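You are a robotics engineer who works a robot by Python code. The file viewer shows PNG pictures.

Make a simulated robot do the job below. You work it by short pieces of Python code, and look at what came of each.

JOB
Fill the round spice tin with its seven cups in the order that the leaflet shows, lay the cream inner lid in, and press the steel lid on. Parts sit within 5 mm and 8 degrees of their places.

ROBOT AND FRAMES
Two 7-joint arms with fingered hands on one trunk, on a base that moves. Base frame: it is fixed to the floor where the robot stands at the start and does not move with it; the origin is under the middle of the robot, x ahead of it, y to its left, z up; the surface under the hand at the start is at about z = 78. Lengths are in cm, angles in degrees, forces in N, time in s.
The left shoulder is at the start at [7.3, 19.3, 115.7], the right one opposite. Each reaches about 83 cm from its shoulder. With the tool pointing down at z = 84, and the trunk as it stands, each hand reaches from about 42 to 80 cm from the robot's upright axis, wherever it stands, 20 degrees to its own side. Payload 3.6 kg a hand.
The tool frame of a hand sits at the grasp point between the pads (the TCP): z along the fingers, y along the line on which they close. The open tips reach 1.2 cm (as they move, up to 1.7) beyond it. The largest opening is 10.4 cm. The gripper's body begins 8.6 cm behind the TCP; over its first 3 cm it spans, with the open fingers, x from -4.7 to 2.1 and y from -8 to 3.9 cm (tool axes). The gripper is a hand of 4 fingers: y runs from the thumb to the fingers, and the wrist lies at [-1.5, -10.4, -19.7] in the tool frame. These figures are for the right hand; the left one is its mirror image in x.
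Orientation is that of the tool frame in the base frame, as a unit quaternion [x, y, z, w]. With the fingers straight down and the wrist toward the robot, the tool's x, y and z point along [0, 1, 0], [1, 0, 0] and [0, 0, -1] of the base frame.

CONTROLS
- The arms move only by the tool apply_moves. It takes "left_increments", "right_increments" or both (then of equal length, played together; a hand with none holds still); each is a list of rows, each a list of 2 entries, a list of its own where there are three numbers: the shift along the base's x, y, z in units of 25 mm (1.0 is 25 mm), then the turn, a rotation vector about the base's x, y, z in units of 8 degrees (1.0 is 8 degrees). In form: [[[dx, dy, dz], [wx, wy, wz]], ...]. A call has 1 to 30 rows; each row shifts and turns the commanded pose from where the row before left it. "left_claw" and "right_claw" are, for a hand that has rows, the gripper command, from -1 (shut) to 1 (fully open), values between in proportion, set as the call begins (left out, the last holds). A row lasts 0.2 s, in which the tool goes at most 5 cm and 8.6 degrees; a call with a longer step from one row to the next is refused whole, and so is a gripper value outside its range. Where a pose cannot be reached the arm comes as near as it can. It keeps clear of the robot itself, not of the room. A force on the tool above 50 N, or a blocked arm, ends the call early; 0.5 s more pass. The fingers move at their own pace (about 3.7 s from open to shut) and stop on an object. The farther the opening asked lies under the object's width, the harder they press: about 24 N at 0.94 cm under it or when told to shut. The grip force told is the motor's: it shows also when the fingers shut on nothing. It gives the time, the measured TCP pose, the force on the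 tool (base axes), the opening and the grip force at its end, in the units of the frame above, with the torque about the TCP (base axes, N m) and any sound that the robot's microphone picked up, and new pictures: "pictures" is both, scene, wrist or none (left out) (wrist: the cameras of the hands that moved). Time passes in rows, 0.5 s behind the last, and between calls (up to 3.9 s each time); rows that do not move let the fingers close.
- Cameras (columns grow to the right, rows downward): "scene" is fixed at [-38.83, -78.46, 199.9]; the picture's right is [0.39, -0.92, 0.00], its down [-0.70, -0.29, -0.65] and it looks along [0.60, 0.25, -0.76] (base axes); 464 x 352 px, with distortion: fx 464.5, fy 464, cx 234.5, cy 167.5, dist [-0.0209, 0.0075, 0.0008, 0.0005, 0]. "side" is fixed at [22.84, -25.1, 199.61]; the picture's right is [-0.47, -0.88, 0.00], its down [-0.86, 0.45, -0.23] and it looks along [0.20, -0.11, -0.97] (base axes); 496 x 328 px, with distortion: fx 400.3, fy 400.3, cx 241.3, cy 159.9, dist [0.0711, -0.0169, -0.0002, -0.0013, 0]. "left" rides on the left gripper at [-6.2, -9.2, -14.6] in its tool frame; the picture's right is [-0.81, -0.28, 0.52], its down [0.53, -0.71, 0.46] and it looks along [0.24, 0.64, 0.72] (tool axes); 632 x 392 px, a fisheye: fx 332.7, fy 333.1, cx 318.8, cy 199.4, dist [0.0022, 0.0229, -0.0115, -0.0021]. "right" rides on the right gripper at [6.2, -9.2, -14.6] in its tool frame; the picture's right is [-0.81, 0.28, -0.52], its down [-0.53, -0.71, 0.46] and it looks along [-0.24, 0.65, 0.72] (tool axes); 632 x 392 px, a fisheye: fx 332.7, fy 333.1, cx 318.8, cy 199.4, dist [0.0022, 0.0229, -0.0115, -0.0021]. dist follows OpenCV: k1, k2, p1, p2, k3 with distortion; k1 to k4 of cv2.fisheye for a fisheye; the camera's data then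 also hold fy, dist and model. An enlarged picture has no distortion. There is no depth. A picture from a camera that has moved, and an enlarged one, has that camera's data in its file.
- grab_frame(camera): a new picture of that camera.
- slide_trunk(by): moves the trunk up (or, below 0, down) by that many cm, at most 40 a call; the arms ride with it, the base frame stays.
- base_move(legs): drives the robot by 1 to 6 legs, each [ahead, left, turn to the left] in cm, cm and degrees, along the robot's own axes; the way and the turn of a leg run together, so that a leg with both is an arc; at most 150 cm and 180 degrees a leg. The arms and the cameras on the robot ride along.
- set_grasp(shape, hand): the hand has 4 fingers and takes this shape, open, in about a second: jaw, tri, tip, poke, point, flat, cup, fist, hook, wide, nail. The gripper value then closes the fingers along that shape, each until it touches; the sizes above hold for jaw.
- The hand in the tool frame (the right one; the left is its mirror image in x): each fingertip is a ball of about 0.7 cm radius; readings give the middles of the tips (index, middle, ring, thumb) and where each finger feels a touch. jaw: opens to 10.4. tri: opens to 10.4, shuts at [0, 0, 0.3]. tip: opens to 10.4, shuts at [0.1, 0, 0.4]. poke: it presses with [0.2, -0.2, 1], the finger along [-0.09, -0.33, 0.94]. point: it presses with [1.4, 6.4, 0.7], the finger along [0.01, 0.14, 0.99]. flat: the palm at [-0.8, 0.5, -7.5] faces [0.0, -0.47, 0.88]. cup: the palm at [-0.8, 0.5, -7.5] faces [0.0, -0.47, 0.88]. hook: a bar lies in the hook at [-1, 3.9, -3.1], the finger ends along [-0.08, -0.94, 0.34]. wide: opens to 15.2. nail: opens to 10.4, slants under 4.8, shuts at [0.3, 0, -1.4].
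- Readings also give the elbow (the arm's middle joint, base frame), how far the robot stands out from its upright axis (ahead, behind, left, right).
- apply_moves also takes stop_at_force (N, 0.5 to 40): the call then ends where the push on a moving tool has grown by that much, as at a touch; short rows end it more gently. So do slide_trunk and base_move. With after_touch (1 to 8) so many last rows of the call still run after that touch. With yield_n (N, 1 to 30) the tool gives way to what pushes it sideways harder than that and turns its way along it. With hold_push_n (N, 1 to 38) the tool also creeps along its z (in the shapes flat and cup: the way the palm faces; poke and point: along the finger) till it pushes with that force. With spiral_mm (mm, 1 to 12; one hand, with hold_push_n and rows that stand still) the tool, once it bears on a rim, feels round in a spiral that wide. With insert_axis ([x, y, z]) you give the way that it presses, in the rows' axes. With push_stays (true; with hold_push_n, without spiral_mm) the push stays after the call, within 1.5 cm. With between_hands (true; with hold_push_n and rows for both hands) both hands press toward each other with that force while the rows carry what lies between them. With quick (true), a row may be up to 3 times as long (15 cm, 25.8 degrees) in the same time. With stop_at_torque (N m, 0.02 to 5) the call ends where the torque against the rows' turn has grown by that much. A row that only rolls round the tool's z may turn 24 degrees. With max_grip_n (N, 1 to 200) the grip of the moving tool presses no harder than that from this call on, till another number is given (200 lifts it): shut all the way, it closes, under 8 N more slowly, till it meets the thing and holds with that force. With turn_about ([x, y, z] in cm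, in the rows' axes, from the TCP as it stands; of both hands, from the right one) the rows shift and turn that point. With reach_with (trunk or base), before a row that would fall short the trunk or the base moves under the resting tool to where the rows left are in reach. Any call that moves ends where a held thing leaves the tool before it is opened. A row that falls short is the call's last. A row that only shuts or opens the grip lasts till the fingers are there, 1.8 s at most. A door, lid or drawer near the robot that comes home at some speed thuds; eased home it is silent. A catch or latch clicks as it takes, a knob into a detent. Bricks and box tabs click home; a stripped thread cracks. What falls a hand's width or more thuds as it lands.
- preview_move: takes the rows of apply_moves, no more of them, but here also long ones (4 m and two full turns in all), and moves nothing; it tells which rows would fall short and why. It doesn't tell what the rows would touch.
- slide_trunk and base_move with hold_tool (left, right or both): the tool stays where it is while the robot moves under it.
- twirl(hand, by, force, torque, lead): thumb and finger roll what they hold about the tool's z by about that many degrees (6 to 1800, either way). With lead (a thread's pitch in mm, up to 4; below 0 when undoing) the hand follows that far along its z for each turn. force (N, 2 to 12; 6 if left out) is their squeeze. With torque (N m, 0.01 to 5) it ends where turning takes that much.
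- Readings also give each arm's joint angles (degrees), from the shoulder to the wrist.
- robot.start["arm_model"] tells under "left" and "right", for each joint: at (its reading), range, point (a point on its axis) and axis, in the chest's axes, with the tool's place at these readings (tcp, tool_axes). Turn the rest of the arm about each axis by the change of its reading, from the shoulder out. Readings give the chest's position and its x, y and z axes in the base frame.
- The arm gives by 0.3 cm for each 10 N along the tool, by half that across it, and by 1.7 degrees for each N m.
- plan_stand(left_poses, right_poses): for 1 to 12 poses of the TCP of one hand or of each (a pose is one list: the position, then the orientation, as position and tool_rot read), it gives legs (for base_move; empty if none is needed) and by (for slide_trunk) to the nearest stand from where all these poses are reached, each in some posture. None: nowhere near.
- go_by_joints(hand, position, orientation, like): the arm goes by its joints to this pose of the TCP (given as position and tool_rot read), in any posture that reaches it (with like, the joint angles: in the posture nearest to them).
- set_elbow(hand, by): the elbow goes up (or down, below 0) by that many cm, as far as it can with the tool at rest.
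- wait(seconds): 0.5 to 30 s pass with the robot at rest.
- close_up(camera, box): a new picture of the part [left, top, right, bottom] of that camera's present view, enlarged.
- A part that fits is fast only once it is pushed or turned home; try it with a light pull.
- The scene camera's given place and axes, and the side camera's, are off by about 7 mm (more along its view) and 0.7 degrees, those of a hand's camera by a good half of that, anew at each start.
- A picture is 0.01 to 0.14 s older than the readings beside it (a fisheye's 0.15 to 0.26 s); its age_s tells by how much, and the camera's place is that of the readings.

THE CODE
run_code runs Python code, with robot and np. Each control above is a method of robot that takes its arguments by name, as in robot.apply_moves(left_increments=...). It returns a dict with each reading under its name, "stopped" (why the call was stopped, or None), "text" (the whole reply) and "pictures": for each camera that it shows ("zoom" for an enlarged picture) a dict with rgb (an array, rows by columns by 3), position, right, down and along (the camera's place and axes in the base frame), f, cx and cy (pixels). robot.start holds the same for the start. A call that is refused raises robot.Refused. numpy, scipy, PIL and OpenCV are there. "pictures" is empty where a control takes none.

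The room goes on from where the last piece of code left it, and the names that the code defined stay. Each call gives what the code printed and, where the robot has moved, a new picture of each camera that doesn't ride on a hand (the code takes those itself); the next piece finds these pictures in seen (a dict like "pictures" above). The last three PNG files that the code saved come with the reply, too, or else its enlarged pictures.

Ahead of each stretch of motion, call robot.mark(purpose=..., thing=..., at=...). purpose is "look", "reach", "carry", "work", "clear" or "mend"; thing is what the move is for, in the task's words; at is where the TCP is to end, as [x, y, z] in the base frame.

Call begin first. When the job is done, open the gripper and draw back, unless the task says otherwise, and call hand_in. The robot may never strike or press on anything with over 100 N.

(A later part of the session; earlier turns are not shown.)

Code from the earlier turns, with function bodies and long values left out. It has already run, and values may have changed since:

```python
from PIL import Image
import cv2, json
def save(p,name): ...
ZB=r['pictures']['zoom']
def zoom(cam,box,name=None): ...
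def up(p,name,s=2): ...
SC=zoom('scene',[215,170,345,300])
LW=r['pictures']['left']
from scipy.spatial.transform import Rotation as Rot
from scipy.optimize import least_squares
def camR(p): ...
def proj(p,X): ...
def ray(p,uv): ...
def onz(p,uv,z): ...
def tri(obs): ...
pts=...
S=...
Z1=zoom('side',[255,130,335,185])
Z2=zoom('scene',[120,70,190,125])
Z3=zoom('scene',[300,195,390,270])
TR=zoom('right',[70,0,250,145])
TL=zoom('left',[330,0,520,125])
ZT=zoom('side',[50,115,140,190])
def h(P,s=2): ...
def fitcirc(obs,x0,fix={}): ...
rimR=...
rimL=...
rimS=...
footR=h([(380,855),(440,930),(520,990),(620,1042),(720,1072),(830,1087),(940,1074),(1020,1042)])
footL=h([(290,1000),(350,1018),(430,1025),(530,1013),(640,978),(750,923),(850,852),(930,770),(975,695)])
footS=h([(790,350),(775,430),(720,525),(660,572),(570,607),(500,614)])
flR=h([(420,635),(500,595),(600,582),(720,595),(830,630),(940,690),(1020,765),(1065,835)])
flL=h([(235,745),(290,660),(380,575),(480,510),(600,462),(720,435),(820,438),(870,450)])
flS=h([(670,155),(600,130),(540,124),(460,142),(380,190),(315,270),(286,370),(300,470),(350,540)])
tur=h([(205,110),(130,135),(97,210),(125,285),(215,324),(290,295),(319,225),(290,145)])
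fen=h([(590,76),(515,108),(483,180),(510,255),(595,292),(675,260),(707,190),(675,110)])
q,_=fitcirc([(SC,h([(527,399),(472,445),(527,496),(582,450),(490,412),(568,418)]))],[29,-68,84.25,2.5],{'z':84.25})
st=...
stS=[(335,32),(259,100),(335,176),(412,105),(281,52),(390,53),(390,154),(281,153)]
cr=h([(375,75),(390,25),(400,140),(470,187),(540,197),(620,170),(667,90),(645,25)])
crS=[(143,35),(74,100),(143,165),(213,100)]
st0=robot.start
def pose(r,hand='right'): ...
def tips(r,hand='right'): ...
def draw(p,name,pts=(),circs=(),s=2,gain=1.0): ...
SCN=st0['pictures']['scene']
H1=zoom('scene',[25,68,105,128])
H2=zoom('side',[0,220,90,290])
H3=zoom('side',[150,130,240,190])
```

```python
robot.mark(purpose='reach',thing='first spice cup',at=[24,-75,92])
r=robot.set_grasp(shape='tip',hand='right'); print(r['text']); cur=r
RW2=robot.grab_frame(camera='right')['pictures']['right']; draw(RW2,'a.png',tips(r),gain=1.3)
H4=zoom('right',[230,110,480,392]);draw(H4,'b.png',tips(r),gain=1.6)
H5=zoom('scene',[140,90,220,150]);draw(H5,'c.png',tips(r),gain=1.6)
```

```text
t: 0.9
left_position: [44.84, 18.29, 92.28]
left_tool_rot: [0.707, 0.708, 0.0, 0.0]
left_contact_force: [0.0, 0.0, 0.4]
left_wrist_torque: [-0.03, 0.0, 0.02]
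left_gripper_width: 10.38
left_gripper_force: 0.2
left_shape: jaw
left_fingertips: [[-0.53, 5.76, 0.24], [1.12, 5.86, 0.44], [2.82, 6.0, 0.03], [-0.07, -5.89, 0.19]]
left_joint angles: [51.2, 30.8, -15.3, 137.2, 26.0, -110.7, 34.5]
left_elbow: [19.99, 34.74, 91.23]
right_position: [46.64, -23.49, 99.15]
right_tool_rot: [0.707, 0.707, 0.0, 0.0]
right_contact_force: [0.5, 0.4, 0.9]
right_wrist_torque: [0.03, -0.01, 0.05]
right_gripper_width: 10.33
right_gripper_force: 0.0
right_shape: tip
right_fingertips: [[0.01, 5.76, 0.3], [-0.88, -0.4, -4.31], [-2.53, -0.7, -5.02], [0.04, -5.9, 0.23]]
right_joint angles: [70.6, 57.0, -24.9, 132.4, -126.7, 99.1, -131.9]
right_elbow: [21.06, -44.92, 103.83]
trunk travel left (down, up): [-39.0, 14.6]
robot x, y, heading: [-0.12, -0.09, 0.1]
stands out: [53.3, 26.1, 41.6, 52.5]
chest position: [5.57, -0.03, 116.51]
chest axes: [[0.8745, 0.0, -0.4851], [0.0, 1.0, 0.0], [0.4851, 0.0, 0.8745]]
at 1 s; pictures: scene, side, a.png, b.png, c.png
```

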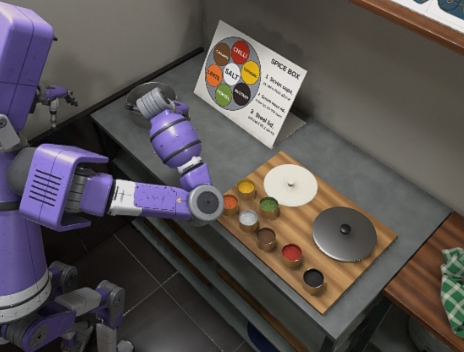

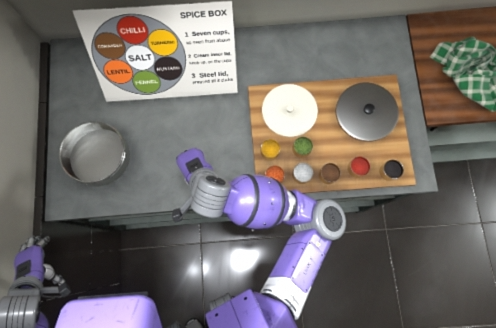

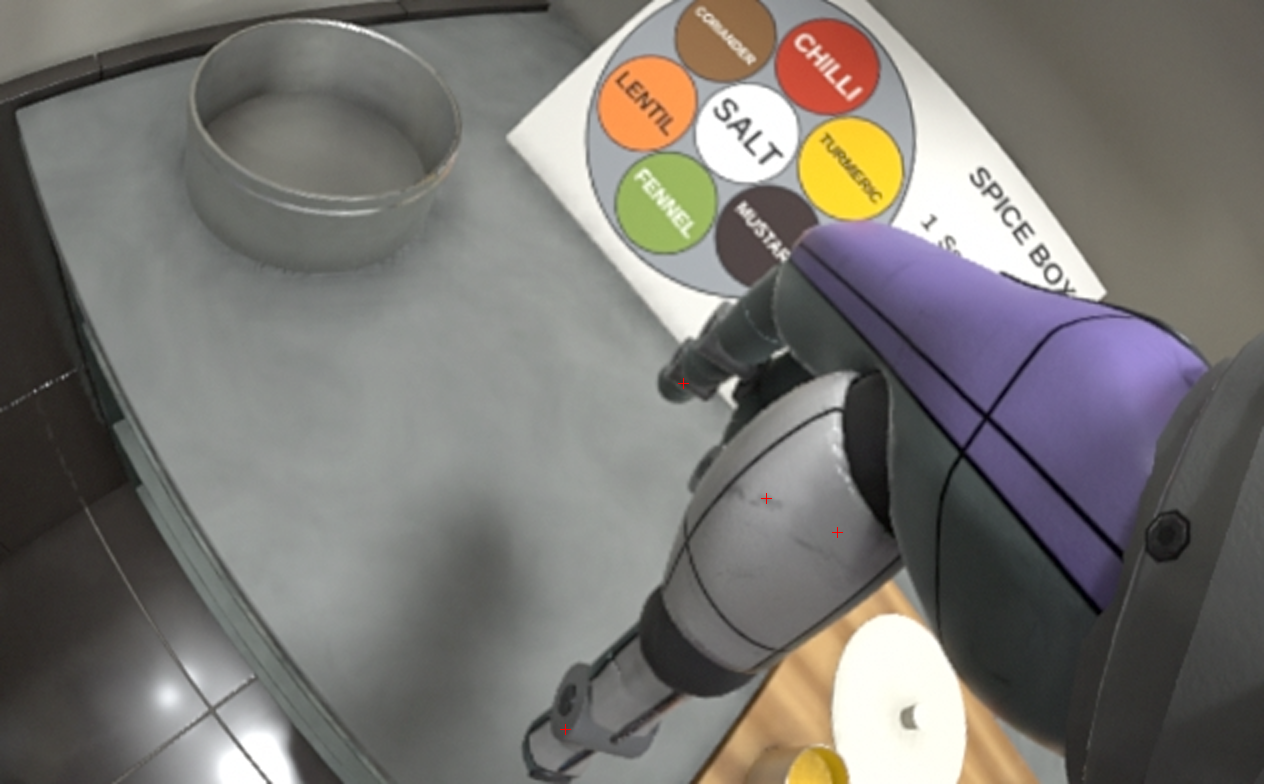

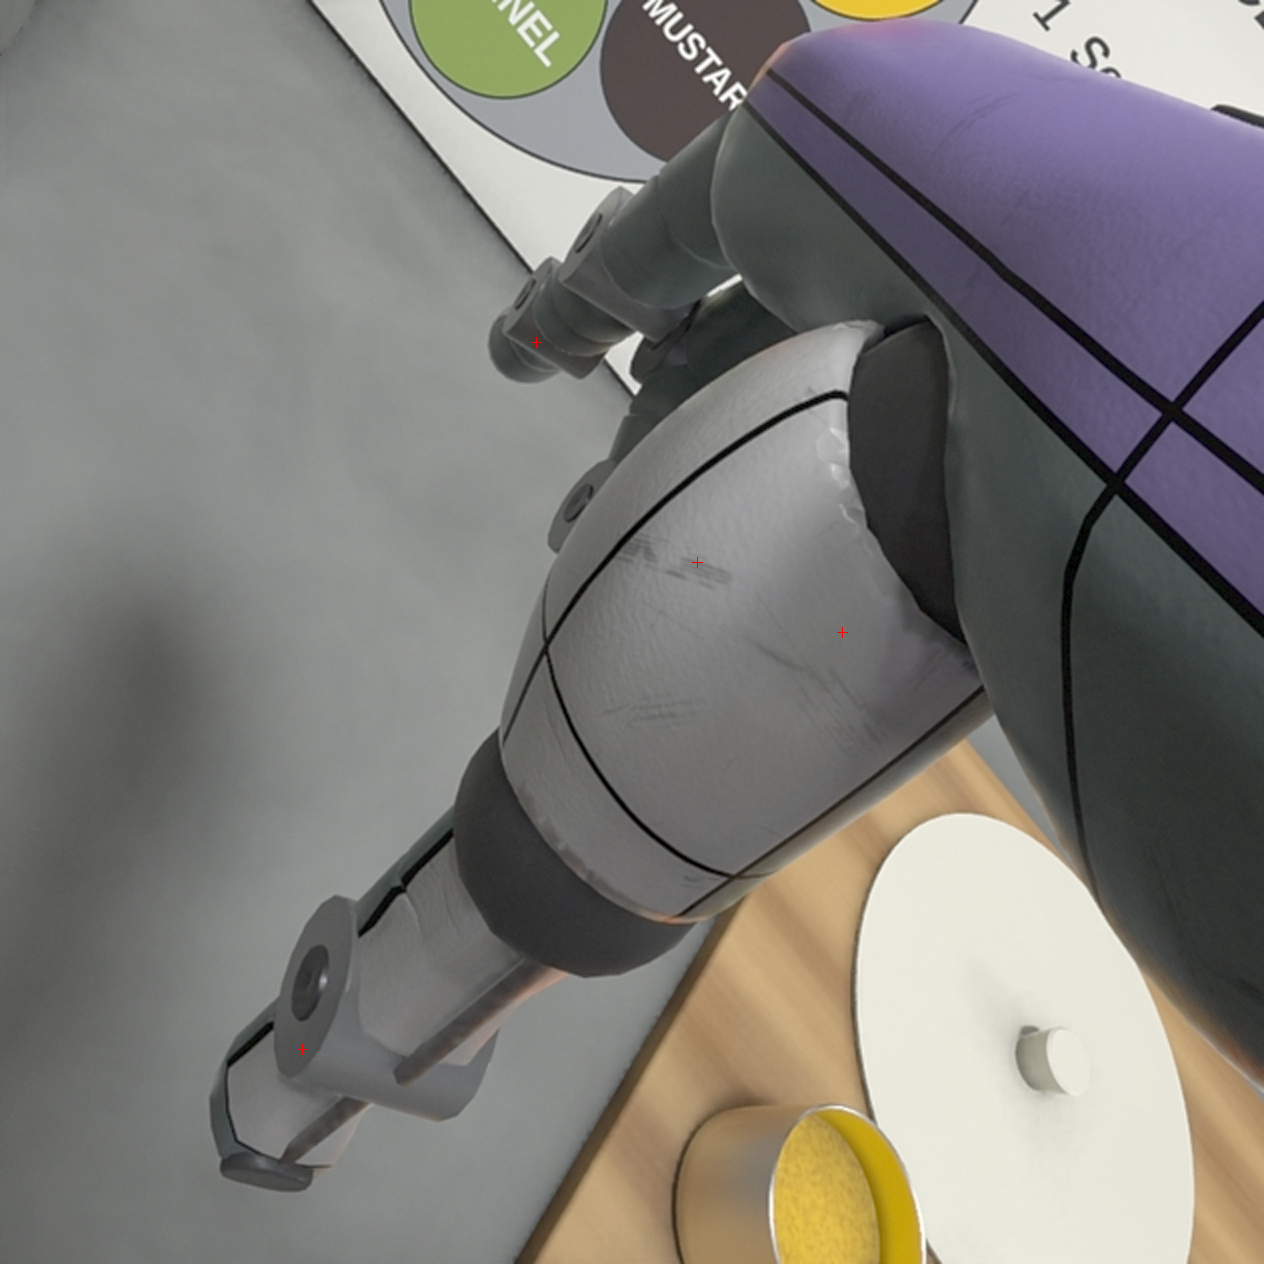

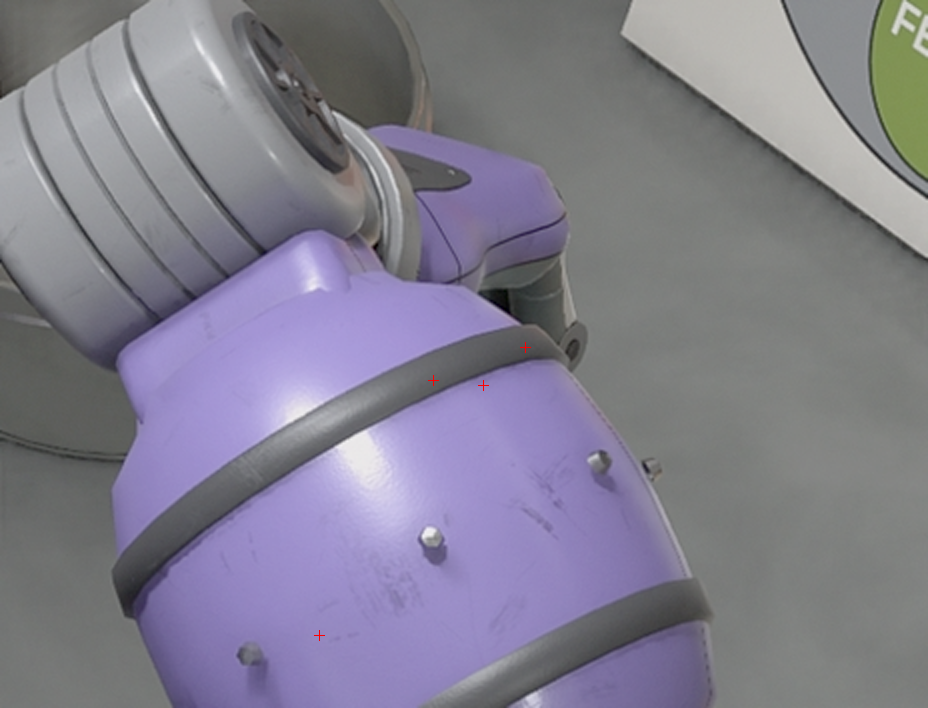

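```python
AM=robot.start['arm_model']
def rodr(a,t):
    K=np.array([[0,-a[2],a[1]],[a[2],0,-a[0]],[-a[1],a[0],0]]); return np.eye(3)+np.sin(t)*K+(1-np.cos(t))*K@K
def fk(q,hand='right'):
    m=AM[hand]; R=np.eye(3); t=np.zeros(3); P=[];A=[]
    for i in range(7):
        a=np.array(m['axis'][i]);a=a/np.linalg.norm(a); p=np.array(m['point'][i])
        P.append(R@p+t);A.append(R@a)
        Ri=rodr(a,np.radians(q[i]-m['at'][i])); t=R@(p-Ri@p)+t; R=R@Ri
    return R@np.array(m['tcp'])+t, R@np.array(m['tool_axes']).T, np.array(P),np.array(A)
def ik(p,Rm,q0,hand='right',it=60,k=0.3):
    q=np.array(q0,float); rg=np.array(AM[hand]['range']); mid=rg.mean(1); hw=(rg[:,1]-rg[:,0])/2
    for n in range(it):
        x,R,P,A=fk(q,hand); e=np.r_[(p-x)/30,Rot.from_matrix(Rm@R.T).as_rotvec()]
        J=np.vstack([np.cross(A,x-P).T/30,A.T]); Ji=J.T@np.linalg.inv(J@J.T+1e-3*np.eye(6))
        g=-k*((q-mid)/hw)**7*(n<it-8)
        dq=Ji@e+(np.eye(7)-Ji@J)@g; dq*=min(1,0.3/max(np.abs(dq).max(),1e-9))
        q=np.clip(q+np.degrees(dq),rg[:,0],rg[:,1])
    x,R,P,A=fk(q,hand); err=np.linalg.norm(p-x)+10*Rot.from_matrix(Rm@R.T).magnitude()
    return q,err,np.minimum(q-rg[:,0],rg[:,1]-q).min()
TH=-23.4
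def Rz(a): return Rot.from_euler('z',a,degrees=True)
def T2B(u,v,z=0): return Rz(TH).apply([u,v,z])
def B2T(p): return Rz(-TH).apply(np.r_[p[:2],p[2] if len(p)>2 else 0])
R0=Rot.from_matrix(np.array([[0,1,0],[1,0,0],[0,0,-1.]]).T)
def toolR(psi,tilt=0,pitch=0): return Rz(TH+psi)*R0*Rot.from_euler('y',tilt,degrees=True)*Rot.from_euler('x',pitch,degrees=True)
CA=np.array(st0['chest axes']).T
def chest(u,v,hd,dz=0):
    R=Rz(TH+hd).as_matrix(); return T2B(u,v)+R@np.array([5.69,0,116.51+dz]),R@CA
def solve(stand,p,R,q0,hand='right',it=40):
    c,C=chest(*stand); return ik(C.T@(p-c),C.T@R.as_matrix(),q0,hand,it)
q0=st0['right_joint angles']
cups={k:tri([(ZB,a),(SC,np.array(b)/2)])[0] for k,(a,b) in pts.items()}
for k,v in cups.items(): print(k,B2T(v))
tinT=B2T(np.array([70,0,82.])); print(tinT)
slots={'chilli':0,'turmeric':-60,'mustard':-120,'fennel':180,'lentil':120,'coriander':60}
import time;t0=time.time()
for stand in [(10,10,0),(10,18,0),(14,14,0),(10,12,15),(14,10,23)]:
    print('stand',stand)
    for k,psis in {'chilli':[90],'turmeric':[30],'mustard':[-30,-15,150],'fennel':[90],'lentil':[30],'coriander':[-30,-15,135,150]}.items():
        a=np.radians(slots[k]);p=T2B(tinT[0]+6.3*np.cos(a),tinT[1]+6.3*np.sin(a),82)
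        for ps in psis:
            q,e,m=solve(stand,p,toolR(ps),q0); print('  ',k,ps,q.round(0),round(e,1),round(m))
    for k in ['mustard','steelknob','lentil']:
        for ps in (-20,30,):
            q,e,m=solve(stand,cups[k]-[0,0,1.5],toolR(ps),q0); print('   pick',k,ps,q.round(0),round(e,1),round(m))
print(time.time()-t0)
```

```text
turmeric [ 60.9  -24.88  84.23]
fennel [ 60.98 -34.7   84.37]
lentil [ 52.86 -25.52  84.27]
salt [ 52.92 -33.82  84.27]
coriander [ 52.21 -41.79  84.19]
chilli [ 53.5  -50.7   84.27]
mustard [ 51.83 -60.07  84.29]
creamknob [ 73.8 -32.4  82. ]
steelknob [ 71.25 -56.12  83.55]
[64.24 27.8  82.  ]
stand (10, 10, 0)
   chilli 90 [  99.  -13.  -66.   28.  -92.   61. -172.] 17.1 0
   turmeric 30 [ 110.    6. -104.   77. -128.   50. -121.] 0.0 29
   mustard -30 [ 114.  -11. -111.   76. -122.   89.  -56.] 0.0 12
   mustard -15 [ 115.   -6. -111.   83. -128.   82.  -65.] 0.0 17
   mustard 150 [ 100.  -15.  -63.   22.  -91.  100. -172.] 29.0 0
   fennel 90 [ 102.    3.  -90.   72.  -90.   49. -172.] 8.5 0
   lentil 30 [ 109.  -11. -105.   71. -131.   56. -111.] 0.0 12
   coriander -30 [ 104.  -23. -103.   31. -130.   85.  -78.] 16.3 0
   coriander -15 [ 104.  -23. -102.   28. -131.   73.  -92.] 14.7 0
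   coriander 135 [ 102.  -23.  -57.    2.  -88.   87. -172.] 33.2 0
   coriander 150 [ 102.  -23.  -56.    3.  -86.   96. -172.] 38.7 0
   pick mustard -20 [  31.   81.  -13.   54.  -77.   40. -172.] 7.4 0
   pick mustard 30 [  92.   64.  -30.   10.  -92.   84. -172.] 28.4 0
   pick steelknob -20 [  91.   52.  -47.   22. -103.   47. -168.] 10.6 4
   pick steelknob 30 [  92.   52.  -27.   24. -103.   79. -169.] 29.8 3
   pick lentil -20 [  27.   81.  -21.  128. -148.   63. -106.] 0.0 16
   pick lentil 30 [   5.   99.   -8.  114.  -90.   20. -172.] 4.0 0
stand (10, 18, 0)
   chilli 90 [ 101.  -10.  -61.   19.  -89.   67. -172.] 19.2 0
   turmeric 30 [ 109.   20. -101.   88. -130.   50. -125.] 0.0 34
   mustard -30 [ 118.    3. -114.   92. -124.   87.  -52.] 0.0 26
   mustard -15 [ 117.    8. -113.   98. -132.   82.  -63.] 0.0 31
   mustard 150 [ 101.  -15.  -64.   18.  -93.  102. -172.] 30.0 0
   fennel 90 [ 100.   17.  -88.   84.  -90.   51. -172.] 9.0 0
   lentil 30 [ 110.    4. -105.   88. -135.   58. -108.] 0.0 27
   coriander -30 [ 108.  -20. -106.   47. -126.   83.  -73.] 0.0 3
   coriander -15 [ 111.  -14. -107.   59. -128.   76.  -80.] 0.0 9
   coriander 135 [ 100.  -16.  -59.   19.  -90.   93. -170.] 31.1 2
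   coriander 150 [  99.  -15.  -56.   19.  -88.  103. -168.] 37.0 4
   pick mustard -20 [  70.   70.  -26.   24.  -87.   55. -172.] 15.0 0
   pick mustard 30 [  76.   69.  -11.   24.  -95.   87. -172.] 33.2 0
   pick steelknob -20 [  97.   48.  -36.    8. -112.   50. -172.] 18.6 0
   pick steelknob 30 [ 107.   50.  -29.    4. -112.   82. -172.] 37.8 0
   pick lentil -20 [  34.   97.  -37.  118. -143.   41. -103.] 0.0 21
   pick lentil 30 [  60.   92.  -56.   97.  -65.   33. -172.] 12.1 0
stand (14, 14, 0)
   chilli 90 [  99.   -9.  -69.   32.  -89.   64. -172.] 16.4 0
   turmeric 30 [ 108.   16. -101.   94. -136.   56. -115.] 0.0 28
   mustard -30 [ 118.   -5. -115.   93. -120.   90.  -45.] 0.0 18
   mustard -15 [ 118.    0. -114.   99. -129.   85.  -56.] 0.0 23
   mustard 150 [ 101.  -22.  -66.   12.  -91.   95. -172.] 29.5 0
   fennel 90 [ 109.   13. -103.   90.  -91.   39. -172.] 5.7 0
   lentil 30 [ 111.   -3. -107.   89. -137.   62. -101.] 0.0 20
   coriander -30 [ 106.  -23. -104.   47. -128.   87.  -70.] 3.9 0
   coriander -15 [ 109.  -19. -107.   59. -129.   80.  -76.] 0.0 4
   coriander 135 [  99.  -16.  -62.   20.  -89.   88. -171.] 27.2 1
   coriander 150 [  98.  -16.  -60.   23.  -88.   99. -168.] 33.9 4
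   pick mustard -20 [  57.   81.  -44.   34.  -56.   45. -172.] 13.0 0
   pick mustard 30 [  86.   67.  -15.   10. -100.   88. -172.] 30.6 0
   pick steelknob -20 [  95.   51.  -38.    8. -104.   47. -172.] 12.6 0
   pick steelknob 30 [  94.   55.  -25.   21. -107.   83. -170.] 31.4 2
   pick lentil -20 [  48.   99.  -54.  130. -152.   47.  -92.] 0.0 12
   pick lentil 30 [   4.  120.  -30.  114. -131.  -11. -139.] 0.0 27
stand (10, 12, 15)
   chilli 90 [  97.   10.  -65.   42.  -90.   63. -172.] 15.1 0
   turmeric 30 [ 104.   32.  -95.   96. -137.   58. -116.] 0.0 27
   mustard -30 [ 119.   11. -116.   96. -120.   90.  -43.] 0.0 25
   mustard -15 [ 118.   16. -114.  102. -129.   86.  -55.] 0.0 29
   mustard 150 [ 102.   -7.  -60.   14.  -92.   95. -172.] 29.5 0
   fennel 90 [ 110.   28. -103.   93.  -91.   37. -172.] 5.1 0
   lentil 30 [ 111.   13. -105.   92. -137.   63.  -99.] 0.0 27
   coriander -30 [ 111.  -10. -108.   52. -121.   86.  -65.] 0.0 13
   coriander -15 [ 113.   -4. -109.   63. -125.   79.  -72.] 0.0 19
   coriander 135 [ 101.   -7.  -57.   21.  -92.   88. -172.] 27.1 0
   coriander 150 [ 101.   -6.  -55.   21.  -90.  100. -169.] 33.5 3
   pick mustard -20 [ -19.  100.  -50.   42. -124.  -42.  -86.] 0.0 40
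   pick mustard 30 [  10.   80.   24.    7.  -51.   81. -172.] 30.3 0
   pick steelknob -20 [  67.   69.  -24.   26.  -97.   49. -172.] 12.1 0
   pick steelknob 30 [ 103.   64.  -28.    4. -110.   84. -172.] 34.1 0
   pick lentil -20 [  88.  111.  -98.  130. -154.   45.  -90.] 0.0 10
   pick lentil 30 [  34.  117.  -64.  114. -131.  -12. -140.] 0.0 30
stand (14, 10, 23)
   chilli 90 [  96.   30.  -76.   74.  -90.   53. -172.] 9.8 0
   turmeric 30 [  99.   42.  -91.  109. -144.   67. -108.] 0.0 20
   mustard -30 [ 121.   15. -119.  105. -116.   93.  -31.] 0.0 22
   mustard -15 [ 120.   20. -117.  111. -127.   91.  -43.] 0.0 24
   mustard 150 [  88.   17.  -57.   63.  -90.   94. -172.] 23.3 0
   fennel 90 [ 125.   32. -124.  107. -105.   23. -164.] 0.0 8
   lentil 30 [ 111.   19. -106.  102. -141.   70.  -89.] 0.0 23
   coriander -30 [ 115.   -1. -112.   68. -117.   90.  -52.] 0.0 22
   coriander -15 [ 115.    4. -111.   77. -123.   85.  -60.] 0.0 27
   coriander 135 [ 103.   -7.  -56.   10.  -90.   84. -172.] 25.7 0
   coriander 150 [ 103.   -6.  -57.   15.  -92.   94. -172.] 28.2 0
   pick mustard -20 [ -27.   53.   76.   48.  -90.   57. -172.] 11.8 0
   pick mustard 30 [ -27.   66.   83.   21.  -76.   88. -171.] 29.8 1
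   pick steelknob -20 [ -66.  104.   -4.   20. -125.  -43.  -61.] 9.1 0
   pick steelknob 30 [  41.   77.    8.    7.  -68.   74. -172.] 28.9 0
   pick lentil -20 [ 115.  134. -121.  139. -155.   48. -105.] 0.0 5
   pick lentil 30 [  65.  125.  -99.  122. -136.  -10. -145.] 0.0 22
1.1077470779418945
at 1 s; pictures: none, as the robot has not moved
```

```python
qf=np.array([70.6,57,-24.9,132.4,53.3,-99.1,48.1])
for stand in [(8,6,23.4),(10,8,23.4),(12,8,23.4),(10,12,23.4)]:
    print('stand',stand,T2B(*stand[:2]))
    for k,psis in {'chilli':[80,90],'turmeric':[30],'mustard':[-30,-20],'fennel':[90],'lentil':[30],'coriander':[-30,-20,140]}.items():
        a=np.radians(slots[k]);p=T2B(tinT[0]+6.2*np.cos(a),tinT[1]+6.2*np.sin(a),82)
        for ps in psis:
            q,e,m=solve(stand,p,toolR(ps),qf); print('  ',k,ps,q.round(0),round(e,1),round(m))
    for k,psis in {'mustard':[-45],'steelknob':[-40],'lentil':[-45,45],'salt':[-45,40],'turmeric':[-45,0,45]}.items():
        for ps in psis:
            q,e,m=solve(stand,cups[k]-[0,0,1.5],toolR(ps),qf); print('   pick',k,ps,q.round(0),round(e,1),round(m))
B1=zoom('scene',[0,220,200,352]);draw(B1,'a.png',[T2B(45.4,v,0) for v in range(-40,41,10)]+[[26,-26,0],[26,0,0],[0,-26,0]],gain=1.8)
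B2=zoom('side',[40,180,300,328]);draw(B2,'b.png',[T2B(45.4,v,0) for v in range(-40,41,10)]+[[26,-26,0],[26,0,0],[0,-26,0]],gain=1.8)
```

```text
stand (8, 6, 23.4) [9.72 2.33 0.  ]
   chilli 80 [ 89.  16. -52.  55.  69. -62. -34.] 0.0 39
   chilli 90 [ 92.  13. -51.  45.  77. -66. -50.] 0.0 36
   turmeric 30 [ 78.  27. -55.  91.  28. -74.  43.] 0.0 41
   mustard -30 [  96.   16.  -84.   87.   36. -109.  119.] 0.0 6
   mustard -20 [  92.   18.  -79.   92.   29. -106.  109.] 0.0 9
   fennel 90 [ 80.  25. -57.  88.  66. -65. -19.] 0.0 48
   lentil 30 [ 84.  11. -65.  84.  23. -78.  55.] 0.0 34
   coriander -30 [ 98. -14. -70.  32.  21. -90.  98.] 0.0 9
   coriander -20 [ 95.  -7. -69.  45.  20. -90.  92.] 0.0 16
   coriander 140 [ 106.  -10.  -54.    2.   85.  -88. -109.] 6.2 0
   pick mustard -45 [ 45. 111. -95.  74.  58.   5.  97.] 0.0 36
   pick steelknob -40 [ 53.  78. -33.  31.  82. -39.  16.] 0.0 29
   pick lentil -45 [ 50. 107. -65. 137.  30. -69. 131.] 0.0 7
   pick lentil 45 [ 30. 120. -67. 115.  50.  20.  32.] 0.0 27
   pick salt -45 [ 62. 115. -83. 128.  28. -52. 124.] 0.0 16
   pick salt 40 [ 21. 120. -71. 102.  53.  36.  34.] 0.0 27
   pick turmeric -45 [ 33.  99. -38. 122.  40. -69. 119.] 0.0 22
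   pick turmeric 0 [ 49. 109. -64. 119.  27. -27.  90.] 0.0 25
   pick turmeric 45 [  2. 123. -42. 102.  55.  27.  41.] 0.0 24
stand (10, 8, 23.4) [12.35  3.37  0.  ]
   chilli 80 [ 85.  22. -52.  67.  68. -63. -28.] 0.0 45
   chilli 90 [ 87.  20. -52.  60.  75. -66. -43.] 0.0 43
   turmeric 30 [ 75.  31. -55.  99.  28. -76.  46.] 0.0 39
   mustard -30 [ 100.   19.  -92.   95.   43. -108.  128.] 0.0 7
   mustard -20 [  95.   22.  -86.  100.   34. -107.  116.] 0.0 8
   fennel 90 [ 77.  29. -56.  95.  64. -66. -16.] 0.0 49
   lentil 30 [ 82.  15. -66.  92.  23. -81.  58.] 0.0 34
   coriander -30 [ 94.  -5. -71.  51.  21. -99. 103.] 0.0 16
   coriander -20 [ 92.  -1. -70.  60.  20. -97.  96.] 0.0 18
   coriander 140 [ 105.   -8.  -56.    4.   87.  -89. -109.] 3.5 2
   pick mustard -45 [ -9.  45.  76.  71.  45. -64.   4.] 0.0 51
   pick steelknob -40 [ 50.  80. -40.  29.  96. -36.  10.] 0.0 27
   pick lentil -45 [ 57. 111. -77. 138.  26. -65. 131.] 0.0 6
   pick lentil 45 [ 34. 121. -74. 115.  48.  24.  31.] 0.0 26
   pick salt -45 [ 67. 119. -90. 128.  25. -48. 123.] 0.0 16
   pick salt 40 [-19.  39.  65. 100.  89. -76. -54.] 0.0 39
   pick turmeric -45 [ 41. 104. -51. 125.  38. -65. 122.] 0.0 19
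   pick turmeric 0 [ 56. 112. -73. 120.  23. -24.  92.] 0.0 24
   pick turmeric 45 [  7. 122. -49. 102.  54.  30.  39.] 0.0 25
stand (12, 8, 23.4) [14.19  2.58  0.  ]
   chilli 80 [ 83.  24. -53.  73.  66. -63. -23.] 0.0 47
   chilli 90 [ 85.  22. -53.  67.  74. -66. -38.] 0.0 45
   turmeric 30 [ 74.  32. -56. 103.  27. -78.  49.] 0.0 37
   mustard -30 [ 104.   19.  -97.   98.   48. -107.  134.] 0.0 8
   mustard -20 [  98.   22.  -91.  103.   38. -107.  122.] 0.0 8
   fennel 90 [ 76.  29. -57. 100.  62. -66. -12.] 0.0 44
   lentil 30 [ 82.  15. -68.  95.  22. -83.  61.] 0.0 32
   coriander -30 [  93.   -4.  -73.   57.   23. -103.  106.] 0.0 12
   coriander -20 [  92.   -0.  -72.   65.   21. -100.   99.] 0.0 15
   coriander 140 [ 104.   -9.  -57.    6.   90.  -88. -107.] 1.8 4
   pick mustard -45 [-10.  42.  79.  73.  45. -65.   3.] 0.0 50
   pick steelknob -40 [ 44.  89. -54.  41. 111. -28.  15.] 0.0 39
   pick lentil -45 [ 61. 113. -83. 141.  23. -66. 133.] 0.0 3
   pick lentil 45 [ 43. 121. -82. 117.  44.  22.  32.] 0.0 26
   pick salt -45 [ 70. 121. -95. 131.  22. -48. 125.] 0.0 13
   pick salt 40 [-21.  36.  67. 103.  90. -77. -55.] 0.0 38
   pick turmeric -45 [ 45. 106. -57. 128.  35. -65. 125.] 0.0 16
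   pick turmeric 0 [ 60. 114. -79. 123.  18. -24.  96.] 0.0 21
   pick turmeric 45 [ 11. 122. -54. 106.  56.  29.  34.] 0.0 25
stand (10, 12, 23.4) [13.94  7.04  0.  ]
   chilli 80 [ 82.  28. -50.  73.  70. -64. -28.] 0.0 51
   chilli 90 [ 84.  26. -50.  67.  77. -68. -43.] 0.0 47
   turmeric 30 [ 71.  37. -51. 104.  30. -75.  44.] 0.0 40
   mustard -30 [ 101.   26.  -94.  103.   44. -107.  130.] 0.0 8
   mustard -20 [  94.   30.  -86.  107.   34. -106.  116.] 0.0 9
   fennel 90 [ 74.  35. -54. 101.  66. -66. -17.] 0.0 43
   lentil 30 [ 79.  22. -64. 100.  23. -82.  57.] 0.0 33
   coriander -30 [  91.    4.  -70.   66.   22. -104.  104.] 0.0 11
   coriander -20 [  89.    7.  -69.   72.   20. -101.   96.] 0.0 14
   coriander 140 [ 104.   -4.  -59.    8.   91.  -91. -109.] 1.3 6
   pick mustard -45 [ -5.  51.  79.  55.  47. -61.  -6.] 0.0 53
   pick steelknob -40 [ 73.  70. -25.   5.  77. -43. -14.] 4.4 3
   pick lentil -45 [ 63. 115. -85. 134.  25. -57. 127.] 0.0 10
   pick lentil 45 [ 24. 121. -74. 107.  52.  35.  30.] 0.0 26
   pick salt -45 [ 69. 121. -94. 122.  26. -41. 119.] 0.0 22
   pick salt 40 [-19.  42.  67.  91.  92. -78. -61.] 0.0 37
   pick turmeric -45 [ 47. 107. -61. 121.  37. -57. 120.] 0.0 23
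   pick turmeric 0 [ 60. 113. -79. 114.  26. -16.  87.] 0.0 30
   pick turmeric 45 [  4. 121. -52.  95.  52.  37.  41.] 0.0 26
at 1 s; pictures: a.png, b.png
```

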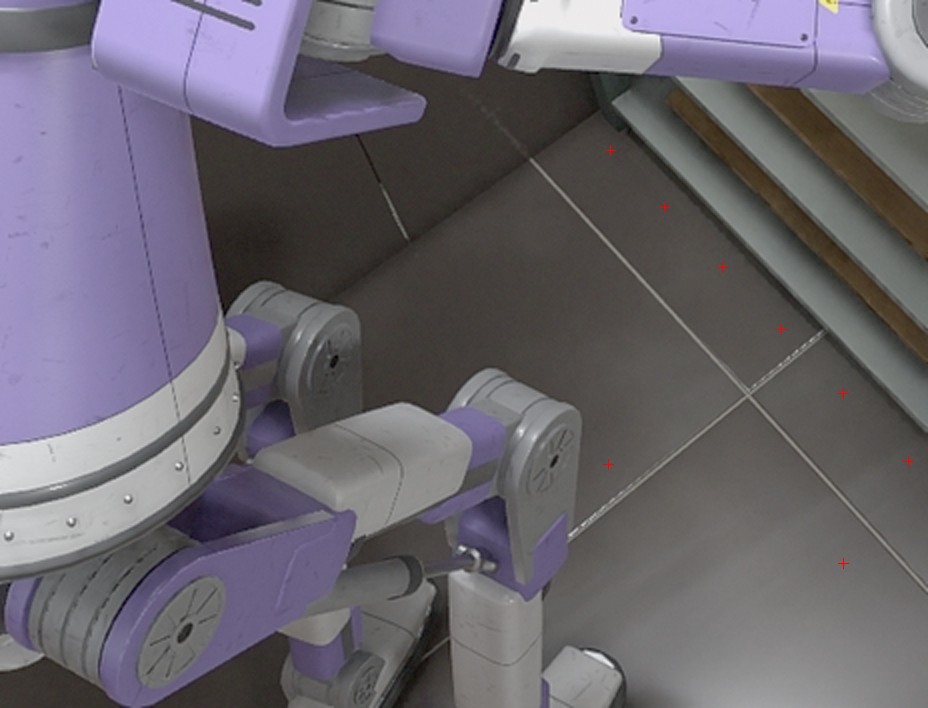

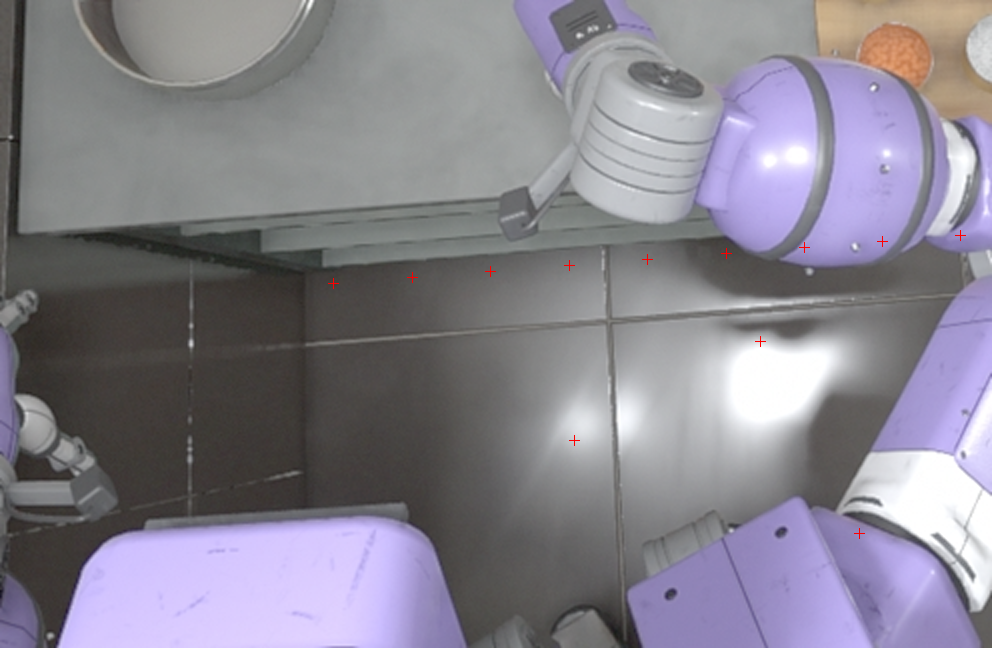

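```python
def plane_vz(p,uvs):
    o=B2T(p['position']); d=np.array([B2T(x) for x in ray(p,uvs)]); return o[1:],d[:,1:]/np.linalg.norm(d[:,1:],axis=1,keepdims=True)
L=[plane_vz(TR,h([(0,290),(945,347)])),plane_vz(H2,h([(386,0),(380,140)])),plane_vz(Z2,h([(0,272),(505,0)])),plane_vz(LW,h([(640,0),(555,780)]))]
A=np.zeros((2,2));b=np.zeros(2)
for o,d in L:
    print(o,d)
    for e in d: M=np.eye(2)-np.outer(e,e);A+=M;b+=M@o
print('rail top at wall v,z',np.linalg.solve(A,b))
print('wall foot',[B2T(x) for x in onz(B2,h([(305,280),(304,490)]),0)],[B2T(x) for x in onz(B1,h([(600,112),(340,298)]),0)])
print('left elbow',B2T(np.array(st0['left_elbow'])),[B2T(x) for x in tips(st0,'left')])
# knee
d=ray(B1,h([(555,460)]))[0];o=B1['position']
for y in (-12,-15,-18): print('knee',o+d*(y-o[1])/d[1])
print('toe',onz(B1,h([(615,660)]),3))
print('leaflet top',[B2T(tri([(S,a),(SCN,b)])[0]) for a,b in [((74,11),(220,21)),((233,1),(308,56)),((106,101),(194,92)),((238,92),(272,149))]])
```

```text
[ -0.9  113.66] [[ 0.81 -0.59]
 [ 0.81 -0.59]]
[-13.96 199.61] [[ 0.45 -0.9 ]
 [ 0.45 -0.9 ]]
[-87.43 199.9 ] [[ 0.74 -0.67]
 [ 0.74 -0.67]]
[ 25.42 106.92] [[ 0.63 -0.78]
 [ 0.61 -0.79]]
rail top at wall v,z [45.91 80.02]
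wall foot [array([46.08, 43.51,  0.  ]), array([20.53, 43.84,  0.  ])] [array([47.5 , 44.78,  0.  ]), array([14.46, 44.6 ,  0.  ])]
left elbow [ 4.55 39.82 91.23] [array([39.39, 36.39, 92.04]), array([38.82, 37.95, 91.84]), array([38.27, 39.56, 92.25]), array([28.52, 32.17, 92.09])]
knee [ 11.46 -12.    40.7 ]
knee [  9.19 -15.    47.89]
knee [  6.92 -18.    55.08]
toe [[  8.88 -11.66   3.  ]]
leaflet top [array([ 95.72,  24.43, 105.55]), array([ 92.78, -17.16, 112.54]), array([81.27, 24.82, 80.09]), array([ 81.6 , -16.81,  79.43])]
at 1 s; pictures: none, as the robot has not moved
```

```python
for p,rim,foot,fl in [(TR,rimR,footR,flR),(TL,rimL,footL,flL),(ZT,rimS,footS,flS)]:
    q,e=fitcirc([(p,rim)],[70,0,85,8.95],{'r':8.95}); print('rim',q,e)
    print('  foot',*fitcirc([(p,foot)],[70,0,78,9],{'x':q[0],'y':q[1]}))
    print('  floor',*fitcirc([(p,fl)],[70,0,78,9],{'x':q[0],'y':q[1]}))
    if p is TL:
        print('  shoulder',*fitcirc([(p,h([(200,826),(290,840),(400,828),(520,793),(640,736),(760,660),(860,572),(930,485),(975,390)]))],[70,0,84,9],{'x':q[0],'y':q[1]}))
        print('  inner edge',*fitcirc([(p,h([(780,152),(870,165),(935,210),(958,270),(940,355),(100,640),(110,715),(180,770),(260,784),(400,278),(200,440)]))],[70,0,84,9],{'x':q[0],'y':q[1]}))
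        print('  outer edge',*fitcirc([(p,h([(780,135),(880,148),(948,195),(979,270),(82,640),(98,728),(170,783),(260,799),(400,265),(200,426)]))],[70,0,84,9],{'x':q[0],'y':q[1]}))
def intool(p,r,uv,x):
    P,R=pose(r); o=R.inv().apply(p['position']-P); d=R.inv().apply(ray(p,uv)); return o+d*((x-o[0])/d[:,0])[:,None]
print('mid DIP,PIP',intool(H4,cur,h([(578,502),(668,345)]),-0.15))
print('index DIP,PIP',intool(H4,cur,h([(525,295),(588,232)]),0.85))
print('thumb IP',intool(H4,cur,h([(310,982)]),0.95),intool(H4,cur,h([(310,982)]),1.1))
print('cup inner level',fitcirc([(SC,h([(480,440),(497,422),(527,414),(557,421),(577,443)]))],[29,-68,83,2.7],{'x':28.82,'y':-67.63}))
# left tuck
stand0=(0,0,23.4)
qL0=np.array(st0['left_joint angles'])
c,C=chest(*stand0)
for tgt in ([28,14,64],[28,15,62]):
  qL,e,m=ik(C.T@(np.array(tgt)-c),C.T@R0.as_matrix(),[5,12,0,100,0,-40,0],'left',k=0.0); print(qL,e,m)
  for s in np.linspace(0,1,6):
    x,R,P,A=fk(qL0+(qL-qL0)*s,'left'); print('  ',B2T(c+C@P[3]),B2T(c+C@P[5]),B2T(c+C@x),B2T(c+C@(x+R@np.array([4.7,7.4,0]))),c+C@P[3])
```

```text
rim [69.18 -0.17 85.96  8.95] 0.041
  foot [69.18 -0.17 79.09  9.12] 0.034
  floor [69.18 -0.17 79.43  8.73] 0.037
rim [70.33  0.46 85.6   8.95] 0.041
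  foot [70.33  0.46 78.72  9.14] 0.015
  floor [70.33  0.46 79.25  8.54] 0.04
  shoulder [70.33  0.46 84.52  9.17] 0.02
  inner edge [70.33  0.46 85.57  8.75] 0.046
  outer edge [70.33  0.46 85.63  9.12] 0.029
rim [68.92 -0.49 86.22  8.95] 0.031
  foot [68.92 -0.49 79.4   9.05] 0.037
  floor [68.92 -0.49 79.55  8.77] 0.037
mid DIP,PIP [[-0.15  0.95 -2.43]
 [-0.15  3.06 -3.78]]
index DIP,PIP [[ 0.85  5.63 -0.61]
 [ 0.85  5.86 -2.29]]
thumb IP [[ 0.95 -5.69 -1.57]] [[ 1.1  -5.79 -1.93]]
cup inner level (array([ 28.82, -67.63,  83.43,   2.52]), 0.176)
[-11.61  -2.86  -5.79 123.51  -8.68 -46.28   4.48] 1.5499219507874036e-14 20.140076251469317
   [ 4.91 39.8  91.42] [ 23.87  31.95 111.84] [34.04 34.72 92.12] [38.96 41.98 92.11] [20.31 34.58 91.42]
   [ 1.35 34.77 87.66] [ 23.86  31.25 105.51] [35.01 32.1  86.14] [40.22 39.14 85.81] [15.05 31.37 87.66]
   [-3.08 29.18 85.48] [22.45 29.85 99.11] [34.2  29.93 80.08] [39.42 36.96 79.64] [ 8.76 28.01 85.48]
   [-7.91 23.3  85.13] [19.58 27.69 93.05] [31.44 28.06 74.09] [36.54 35.18 73.71] [ 1.99 24.53 85.13]
   [-12.61  17.4   86.69] [15.35 24.79 87.78] [26.7  26.17 68.55] [31.64 33.41 68.33] [-4.66 20.98 86.69]
   [-16.68  11.76  90.01] [ 9.96 21.19 83.72] [20.14 23.97 64.  ] [25.06 31.22 64.  ] [-10.64  17.41  90.01]
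[-10.64  -1.48  -4.39 119.31  -6.78 -42.89   4.54] 2.8010651193674426e-14 21.517160713988865
   [ 4.91 39.8  91.42] [ 23.87  31.95 111.84] [34.04 34.72 92.12] [38.96 41.98 92.11] [20.31 34.58 91.42]
   [ 1.37 34.94 87.75] [ 24.09  31.64 105.38] [35.25 32.49 86.01] [40.43 39.56 85.68] [15.13 31.52 87.75]
   [-3.01 29.55 85.58] [22.8  30.56 98.63] [34.57 30.7  79.61] [39.74 37.76 79.17] [ 8.97 28.32 85.58]
   [-7.8  23.88 85.16] [19.91 28.62 92.09] [31.76 29.08 73.13] [36.8  36.25 72.74] [ 2.33 25.01 85.16]
   [-12.49  18.17  86.56] [15.43 25.8  86.27] [26.75 27.26 67.04] [31.66 34.52 66.83] [-4.25 21.64 86.56]
   [-16.62  12.67  89.67] [ 9.56 22.11 81.72] [19.74 24.89 62.  ] [24.67 32.14 62.  ] [-10.22  18.23  89.67]
at 1 s; pictures: none, as the robot has not moved
```

```python
# tilt>0 should raise the curled fingers (tool -x side)
print(toolR(0,12).apply([-1,0,0]))
plan={'chilli':(78,12),'turmeric':(18,12),'mustard':(-18,12),'mustard2':(-42,12),'fennel':(90,0),'lentil':(30,0),'coriander':(-18,0)}
picks={'mustard':(-45,12),'steelknob':(-40,0),'lentil':(-30,0),'salt':(-40,0),'chilli':(-40,12),'creamknob':(-20,0)}
sg=np.sign(toolR(0,12).apply([-1,0,0])[2]);print(sg)
for stand in [(12,6,23.4),(14,6,23.4),(14,9,23.4),(14,9,15),(14,12,10),(12,10,15),(14,3,30)]:
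    out=[]
    for k,(ps,tl) in plan.items():
        a=np.radians(slots[k.strip('2')]);p=T2B(tinT[0]+5.8*np.cos(a),tinT[1]+5.8*np.sin(a),82.5)
        q,e,m=solve(stand,p,toolR(ps,sg*tl),qf); out.append(f'{k[:4]}:{m-e:.0f}')
    for k,(ps,tl) in picks.items():
        q,e,m=solve(stand,cups[k]+[0,0,3],toolR(ps,sg*tl),qf); out.append(f'p{k[:4]}:{m-e:.0f}/q6 {q[5]:.0f}')
    print(stand,' '.join(out))
c,C=chest(*stand0)
qL,e,m=ik(C.T@(np.array([29,16,63])-c),C.T@R0.as_matrix(),[-5,12,-25,115,10,-40,10],'left',k=0.0); print(qL,e,m)
for s in np.linspace(0,1,9):
    x,R,P,A=fk(qL0+(qL-qL0)*s,'left'); print('  ',B2T(c+C@P[3]),B2T(c+C@P[5]),B2T(c+C@x),B2T(c+C@(x+R@np.array([4.7,7.4,0]))),c+C@P[3])
```

```text
[-0.39 -0.9  -0.21]
-1.0
(12, 6, 23.4) chil:46 turm:22 must:15 must:13 fenn:48 lent:32 cori:17 pmust:25/q6 -15 pstee:48/q6 -28 plent:-3/q6 -56 psalt:7/q6 -47 pchil:21/q6 -30 pcrea:44/q6 -34
(14, 6, 23.4) chil:47 turm:20 must:15 must:14 fenn:44 lent:30 cori:14 pmust:23/q6 -14 pstee:44/q6 -24 plent:-6/q6 -56 psalt:5/q6 -46 pchil:19/q6 -29 pcrea:41/q6 -33
(14, 9, 23.4) chil:52 turm:20 must:15 must:15 fenn:39 lent:29 cori:12 pmust:27/q6 -3 pstee:48/q6 -60 plent:-2/q6 -49 psalt:9/q6 -40 pchil:20/q6 -24 pcrea:40/q6 -27
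(14, 9, 15) chil:41 turm:22 must:15 must:14 fenn:44 lent:31 cori:16 pmust:30/q6 -18 pstee:48/q6 -42 plent:-1/q6 -55 psalt:9/q6 -46 pchil:27/q6 -31 pcrea:49/q6 -47
(14, 12, 10) chil:39 turm:24 must:15 must:14 fenn:43 lent:30 cori:15 pmust:37/q6 -22 pstee:30/q6 -53 plent:3/q6 -51 psalt:14/q6 -44 pchil:32/q6 -31 pcrea:55/q6 -60
(12, 10, 15) chil:41 turm:24 must:15 must:14 fenn:45 lent:32 cori:17 pmust:33/q6 -19 pstee:34/q6 -50 plent:3/q6 -53 psalt:14/q6 -45 pchil:29/q6 -31 pcrea:56/q6 -56
(14, 3, 30) chil:51 turm:18 must:15 must:14 fenn:43 lent:28 cori:13 pmust:17/q6 -15 pstee:46/q6 -69 plent:-11/q6 -58 psalt:1/q6 -47 pchil:13/q6 -29 pcrea:36/q6 -31
[ -8.42   7.89  -8.68 120.97  -8.59 -46.8   15.82] 9.88765745222607e-15 23.026460131817046
   [ 4.91 39.8  91.42] [ 23.87  31.95 111.84] [34.04 34.72 92.12] [38.96 41.98 92.11] [20.31 34.58 91.42]
   [ 2.65 37.36 89.27] [ 24.08  31.87 107.94] [34.73 33.7  88.36] [39.7  40.92 88.15] [17.27 33.24 89.27]
   [ 0.07 34.75 87.58] [ 23.75  31.52 103.91] [34.77 32.8  84.48] [39.72 40.02 84.15] [13.87 31.86 87.58]
   [-2.74 32.   86.4 ] [22.87 30.9  99.85] [34.11 31.95 80.54] [39.02 39.2  80.15] [10.2  30.46 86.4 ]
   [-5.71 29.16 85.78] [21.41 29.98 95.86] [32.74 31.09 76.6 ] [37.57 38.4  76.22] [ 6.34 29.03 85.78]
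   [-8.77 26.25 85.75] [19.38 28.77 92.04] [30.63 30.16 72.76] [35.41 37.5  72.43] [ 2.38 27.57 85.75]
   [-11.81  23.33  86.32] [16.78 27.27 88.51] [27.81 29.08 69.13] [32.57 36.43 68.9 ] [-1.58 26.1  86.32]
   [-14.76  20.43  87.47] [13.67 25.48 85.37] [24.33 27.77 65.84] [29.13 35.11 65.72] [-5.43 24.61 87.47]
   [-17.53  17.6   89.2 ] [10.08 23.43 82.72] [20.26 26.2  63.  ] [25.19 33.45 63.  ] [-9.09 23.11 89.2 ]
at 1 s; pictures: none, as the robot has not moved
```

```python
def brief(r,hand='right'):
    p,R=pose(r,hand)
    print('t',r['t'],'stop',r['stopped'],'| T',B2T(p),'B',p,'| F',r[hand+'_contact_force'],'Tq',r[hand+'_wrist_torque'],'w',r[hand+'_gripper_width'],'g',r[hand+'_gripper_force'],'\n   q',r[hand+'_joint angles'],'elbowT',B2T(np.array(r[hand+'_elbow'])),'tips',r[hand+'_fingertips'],{k:r[k] for k in r if k not in st0})
robot.mark(purpose='clear',thing='left arm away from the wall and the spice tin',at=[29,16,63])
r=robot.go_by_joints(hand='left',position=[29,16,63],orientation=list(R0.as_quat()),like=[float(x) for x in qL]); brief(r,'left'); cur=r; print(r['stands out'])
```

```text
t 3.2 stop None | T [20.21 26.19 62.87] B [28.95 16.01 62.87] | F [-1.0, 0.5, -0.8] Tq [0.02, -0.01, -0.03] w 10.36 g 0.1 
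   q [-8.2, 7.3, -8.3, 120.4, -8.4, -46.4, 15.2] elbowT [-17.96  17.15  89.29] tips [[-0.53, 5.76, 0.24], [1.12, 5.86, 0.44], [2.82, 6.0, 0.03], [-0.07, -5.89, 0.19]] {}
[53.4, 26.1, 28.3, 52.5]
at 3 s; pictures: scene, side
```

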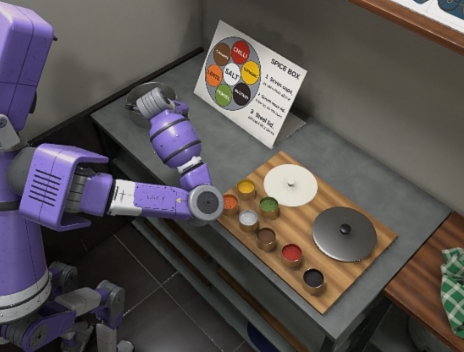

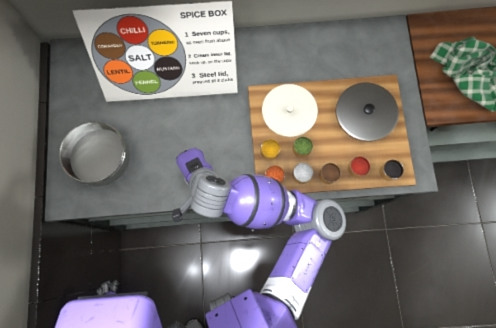

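```python
robot.mark(purpose='reach',thing='spice tin and its cups',at=[56.8,-25.2,99.1])
r=robot.base_move(legs=[[13.7,5.6,-8.4]]); brief(r); cur=r; print(r['robot x, y, heading'],r['chest position'],r['chest axes'])
RW3=robot.grab_frame(camera='right')['pictures']['right']; st3=cur
draw(RW3,'a.png',circs=[(69.18,-0.17,85.96,8.95)],gain=1.3)
```

```text
t 5.1 stop None | T [62.22 -0.91 99.11] B [ 56.74 -25.55  99.11] | F [0.6, 0.1, -0.5] Tq [0.01, 0.01, 0.0] w 10.42 g 0.2 
   q [70.5, 57.1, -25.0, 132.4, -126.7, 99.0, -131.9] elbowT [ 43.37 -28.05 103.86] tips [[0.02, 5.81, 0.2], [-0.81, -0.41, -4.62], [-2.48, -0.69, -5.46], [0.02, -6.09, 0.21]] {}
[14.08, 4.44, -8.5] [19.35, 3.66, 116.62] [[0.8653, -0.1291, -0.4844], [0.1476, 0.989, 0.0001], [0.479, -0.0716, 0.8749]]
at 5 s; pictures: scene, side, a.png
```

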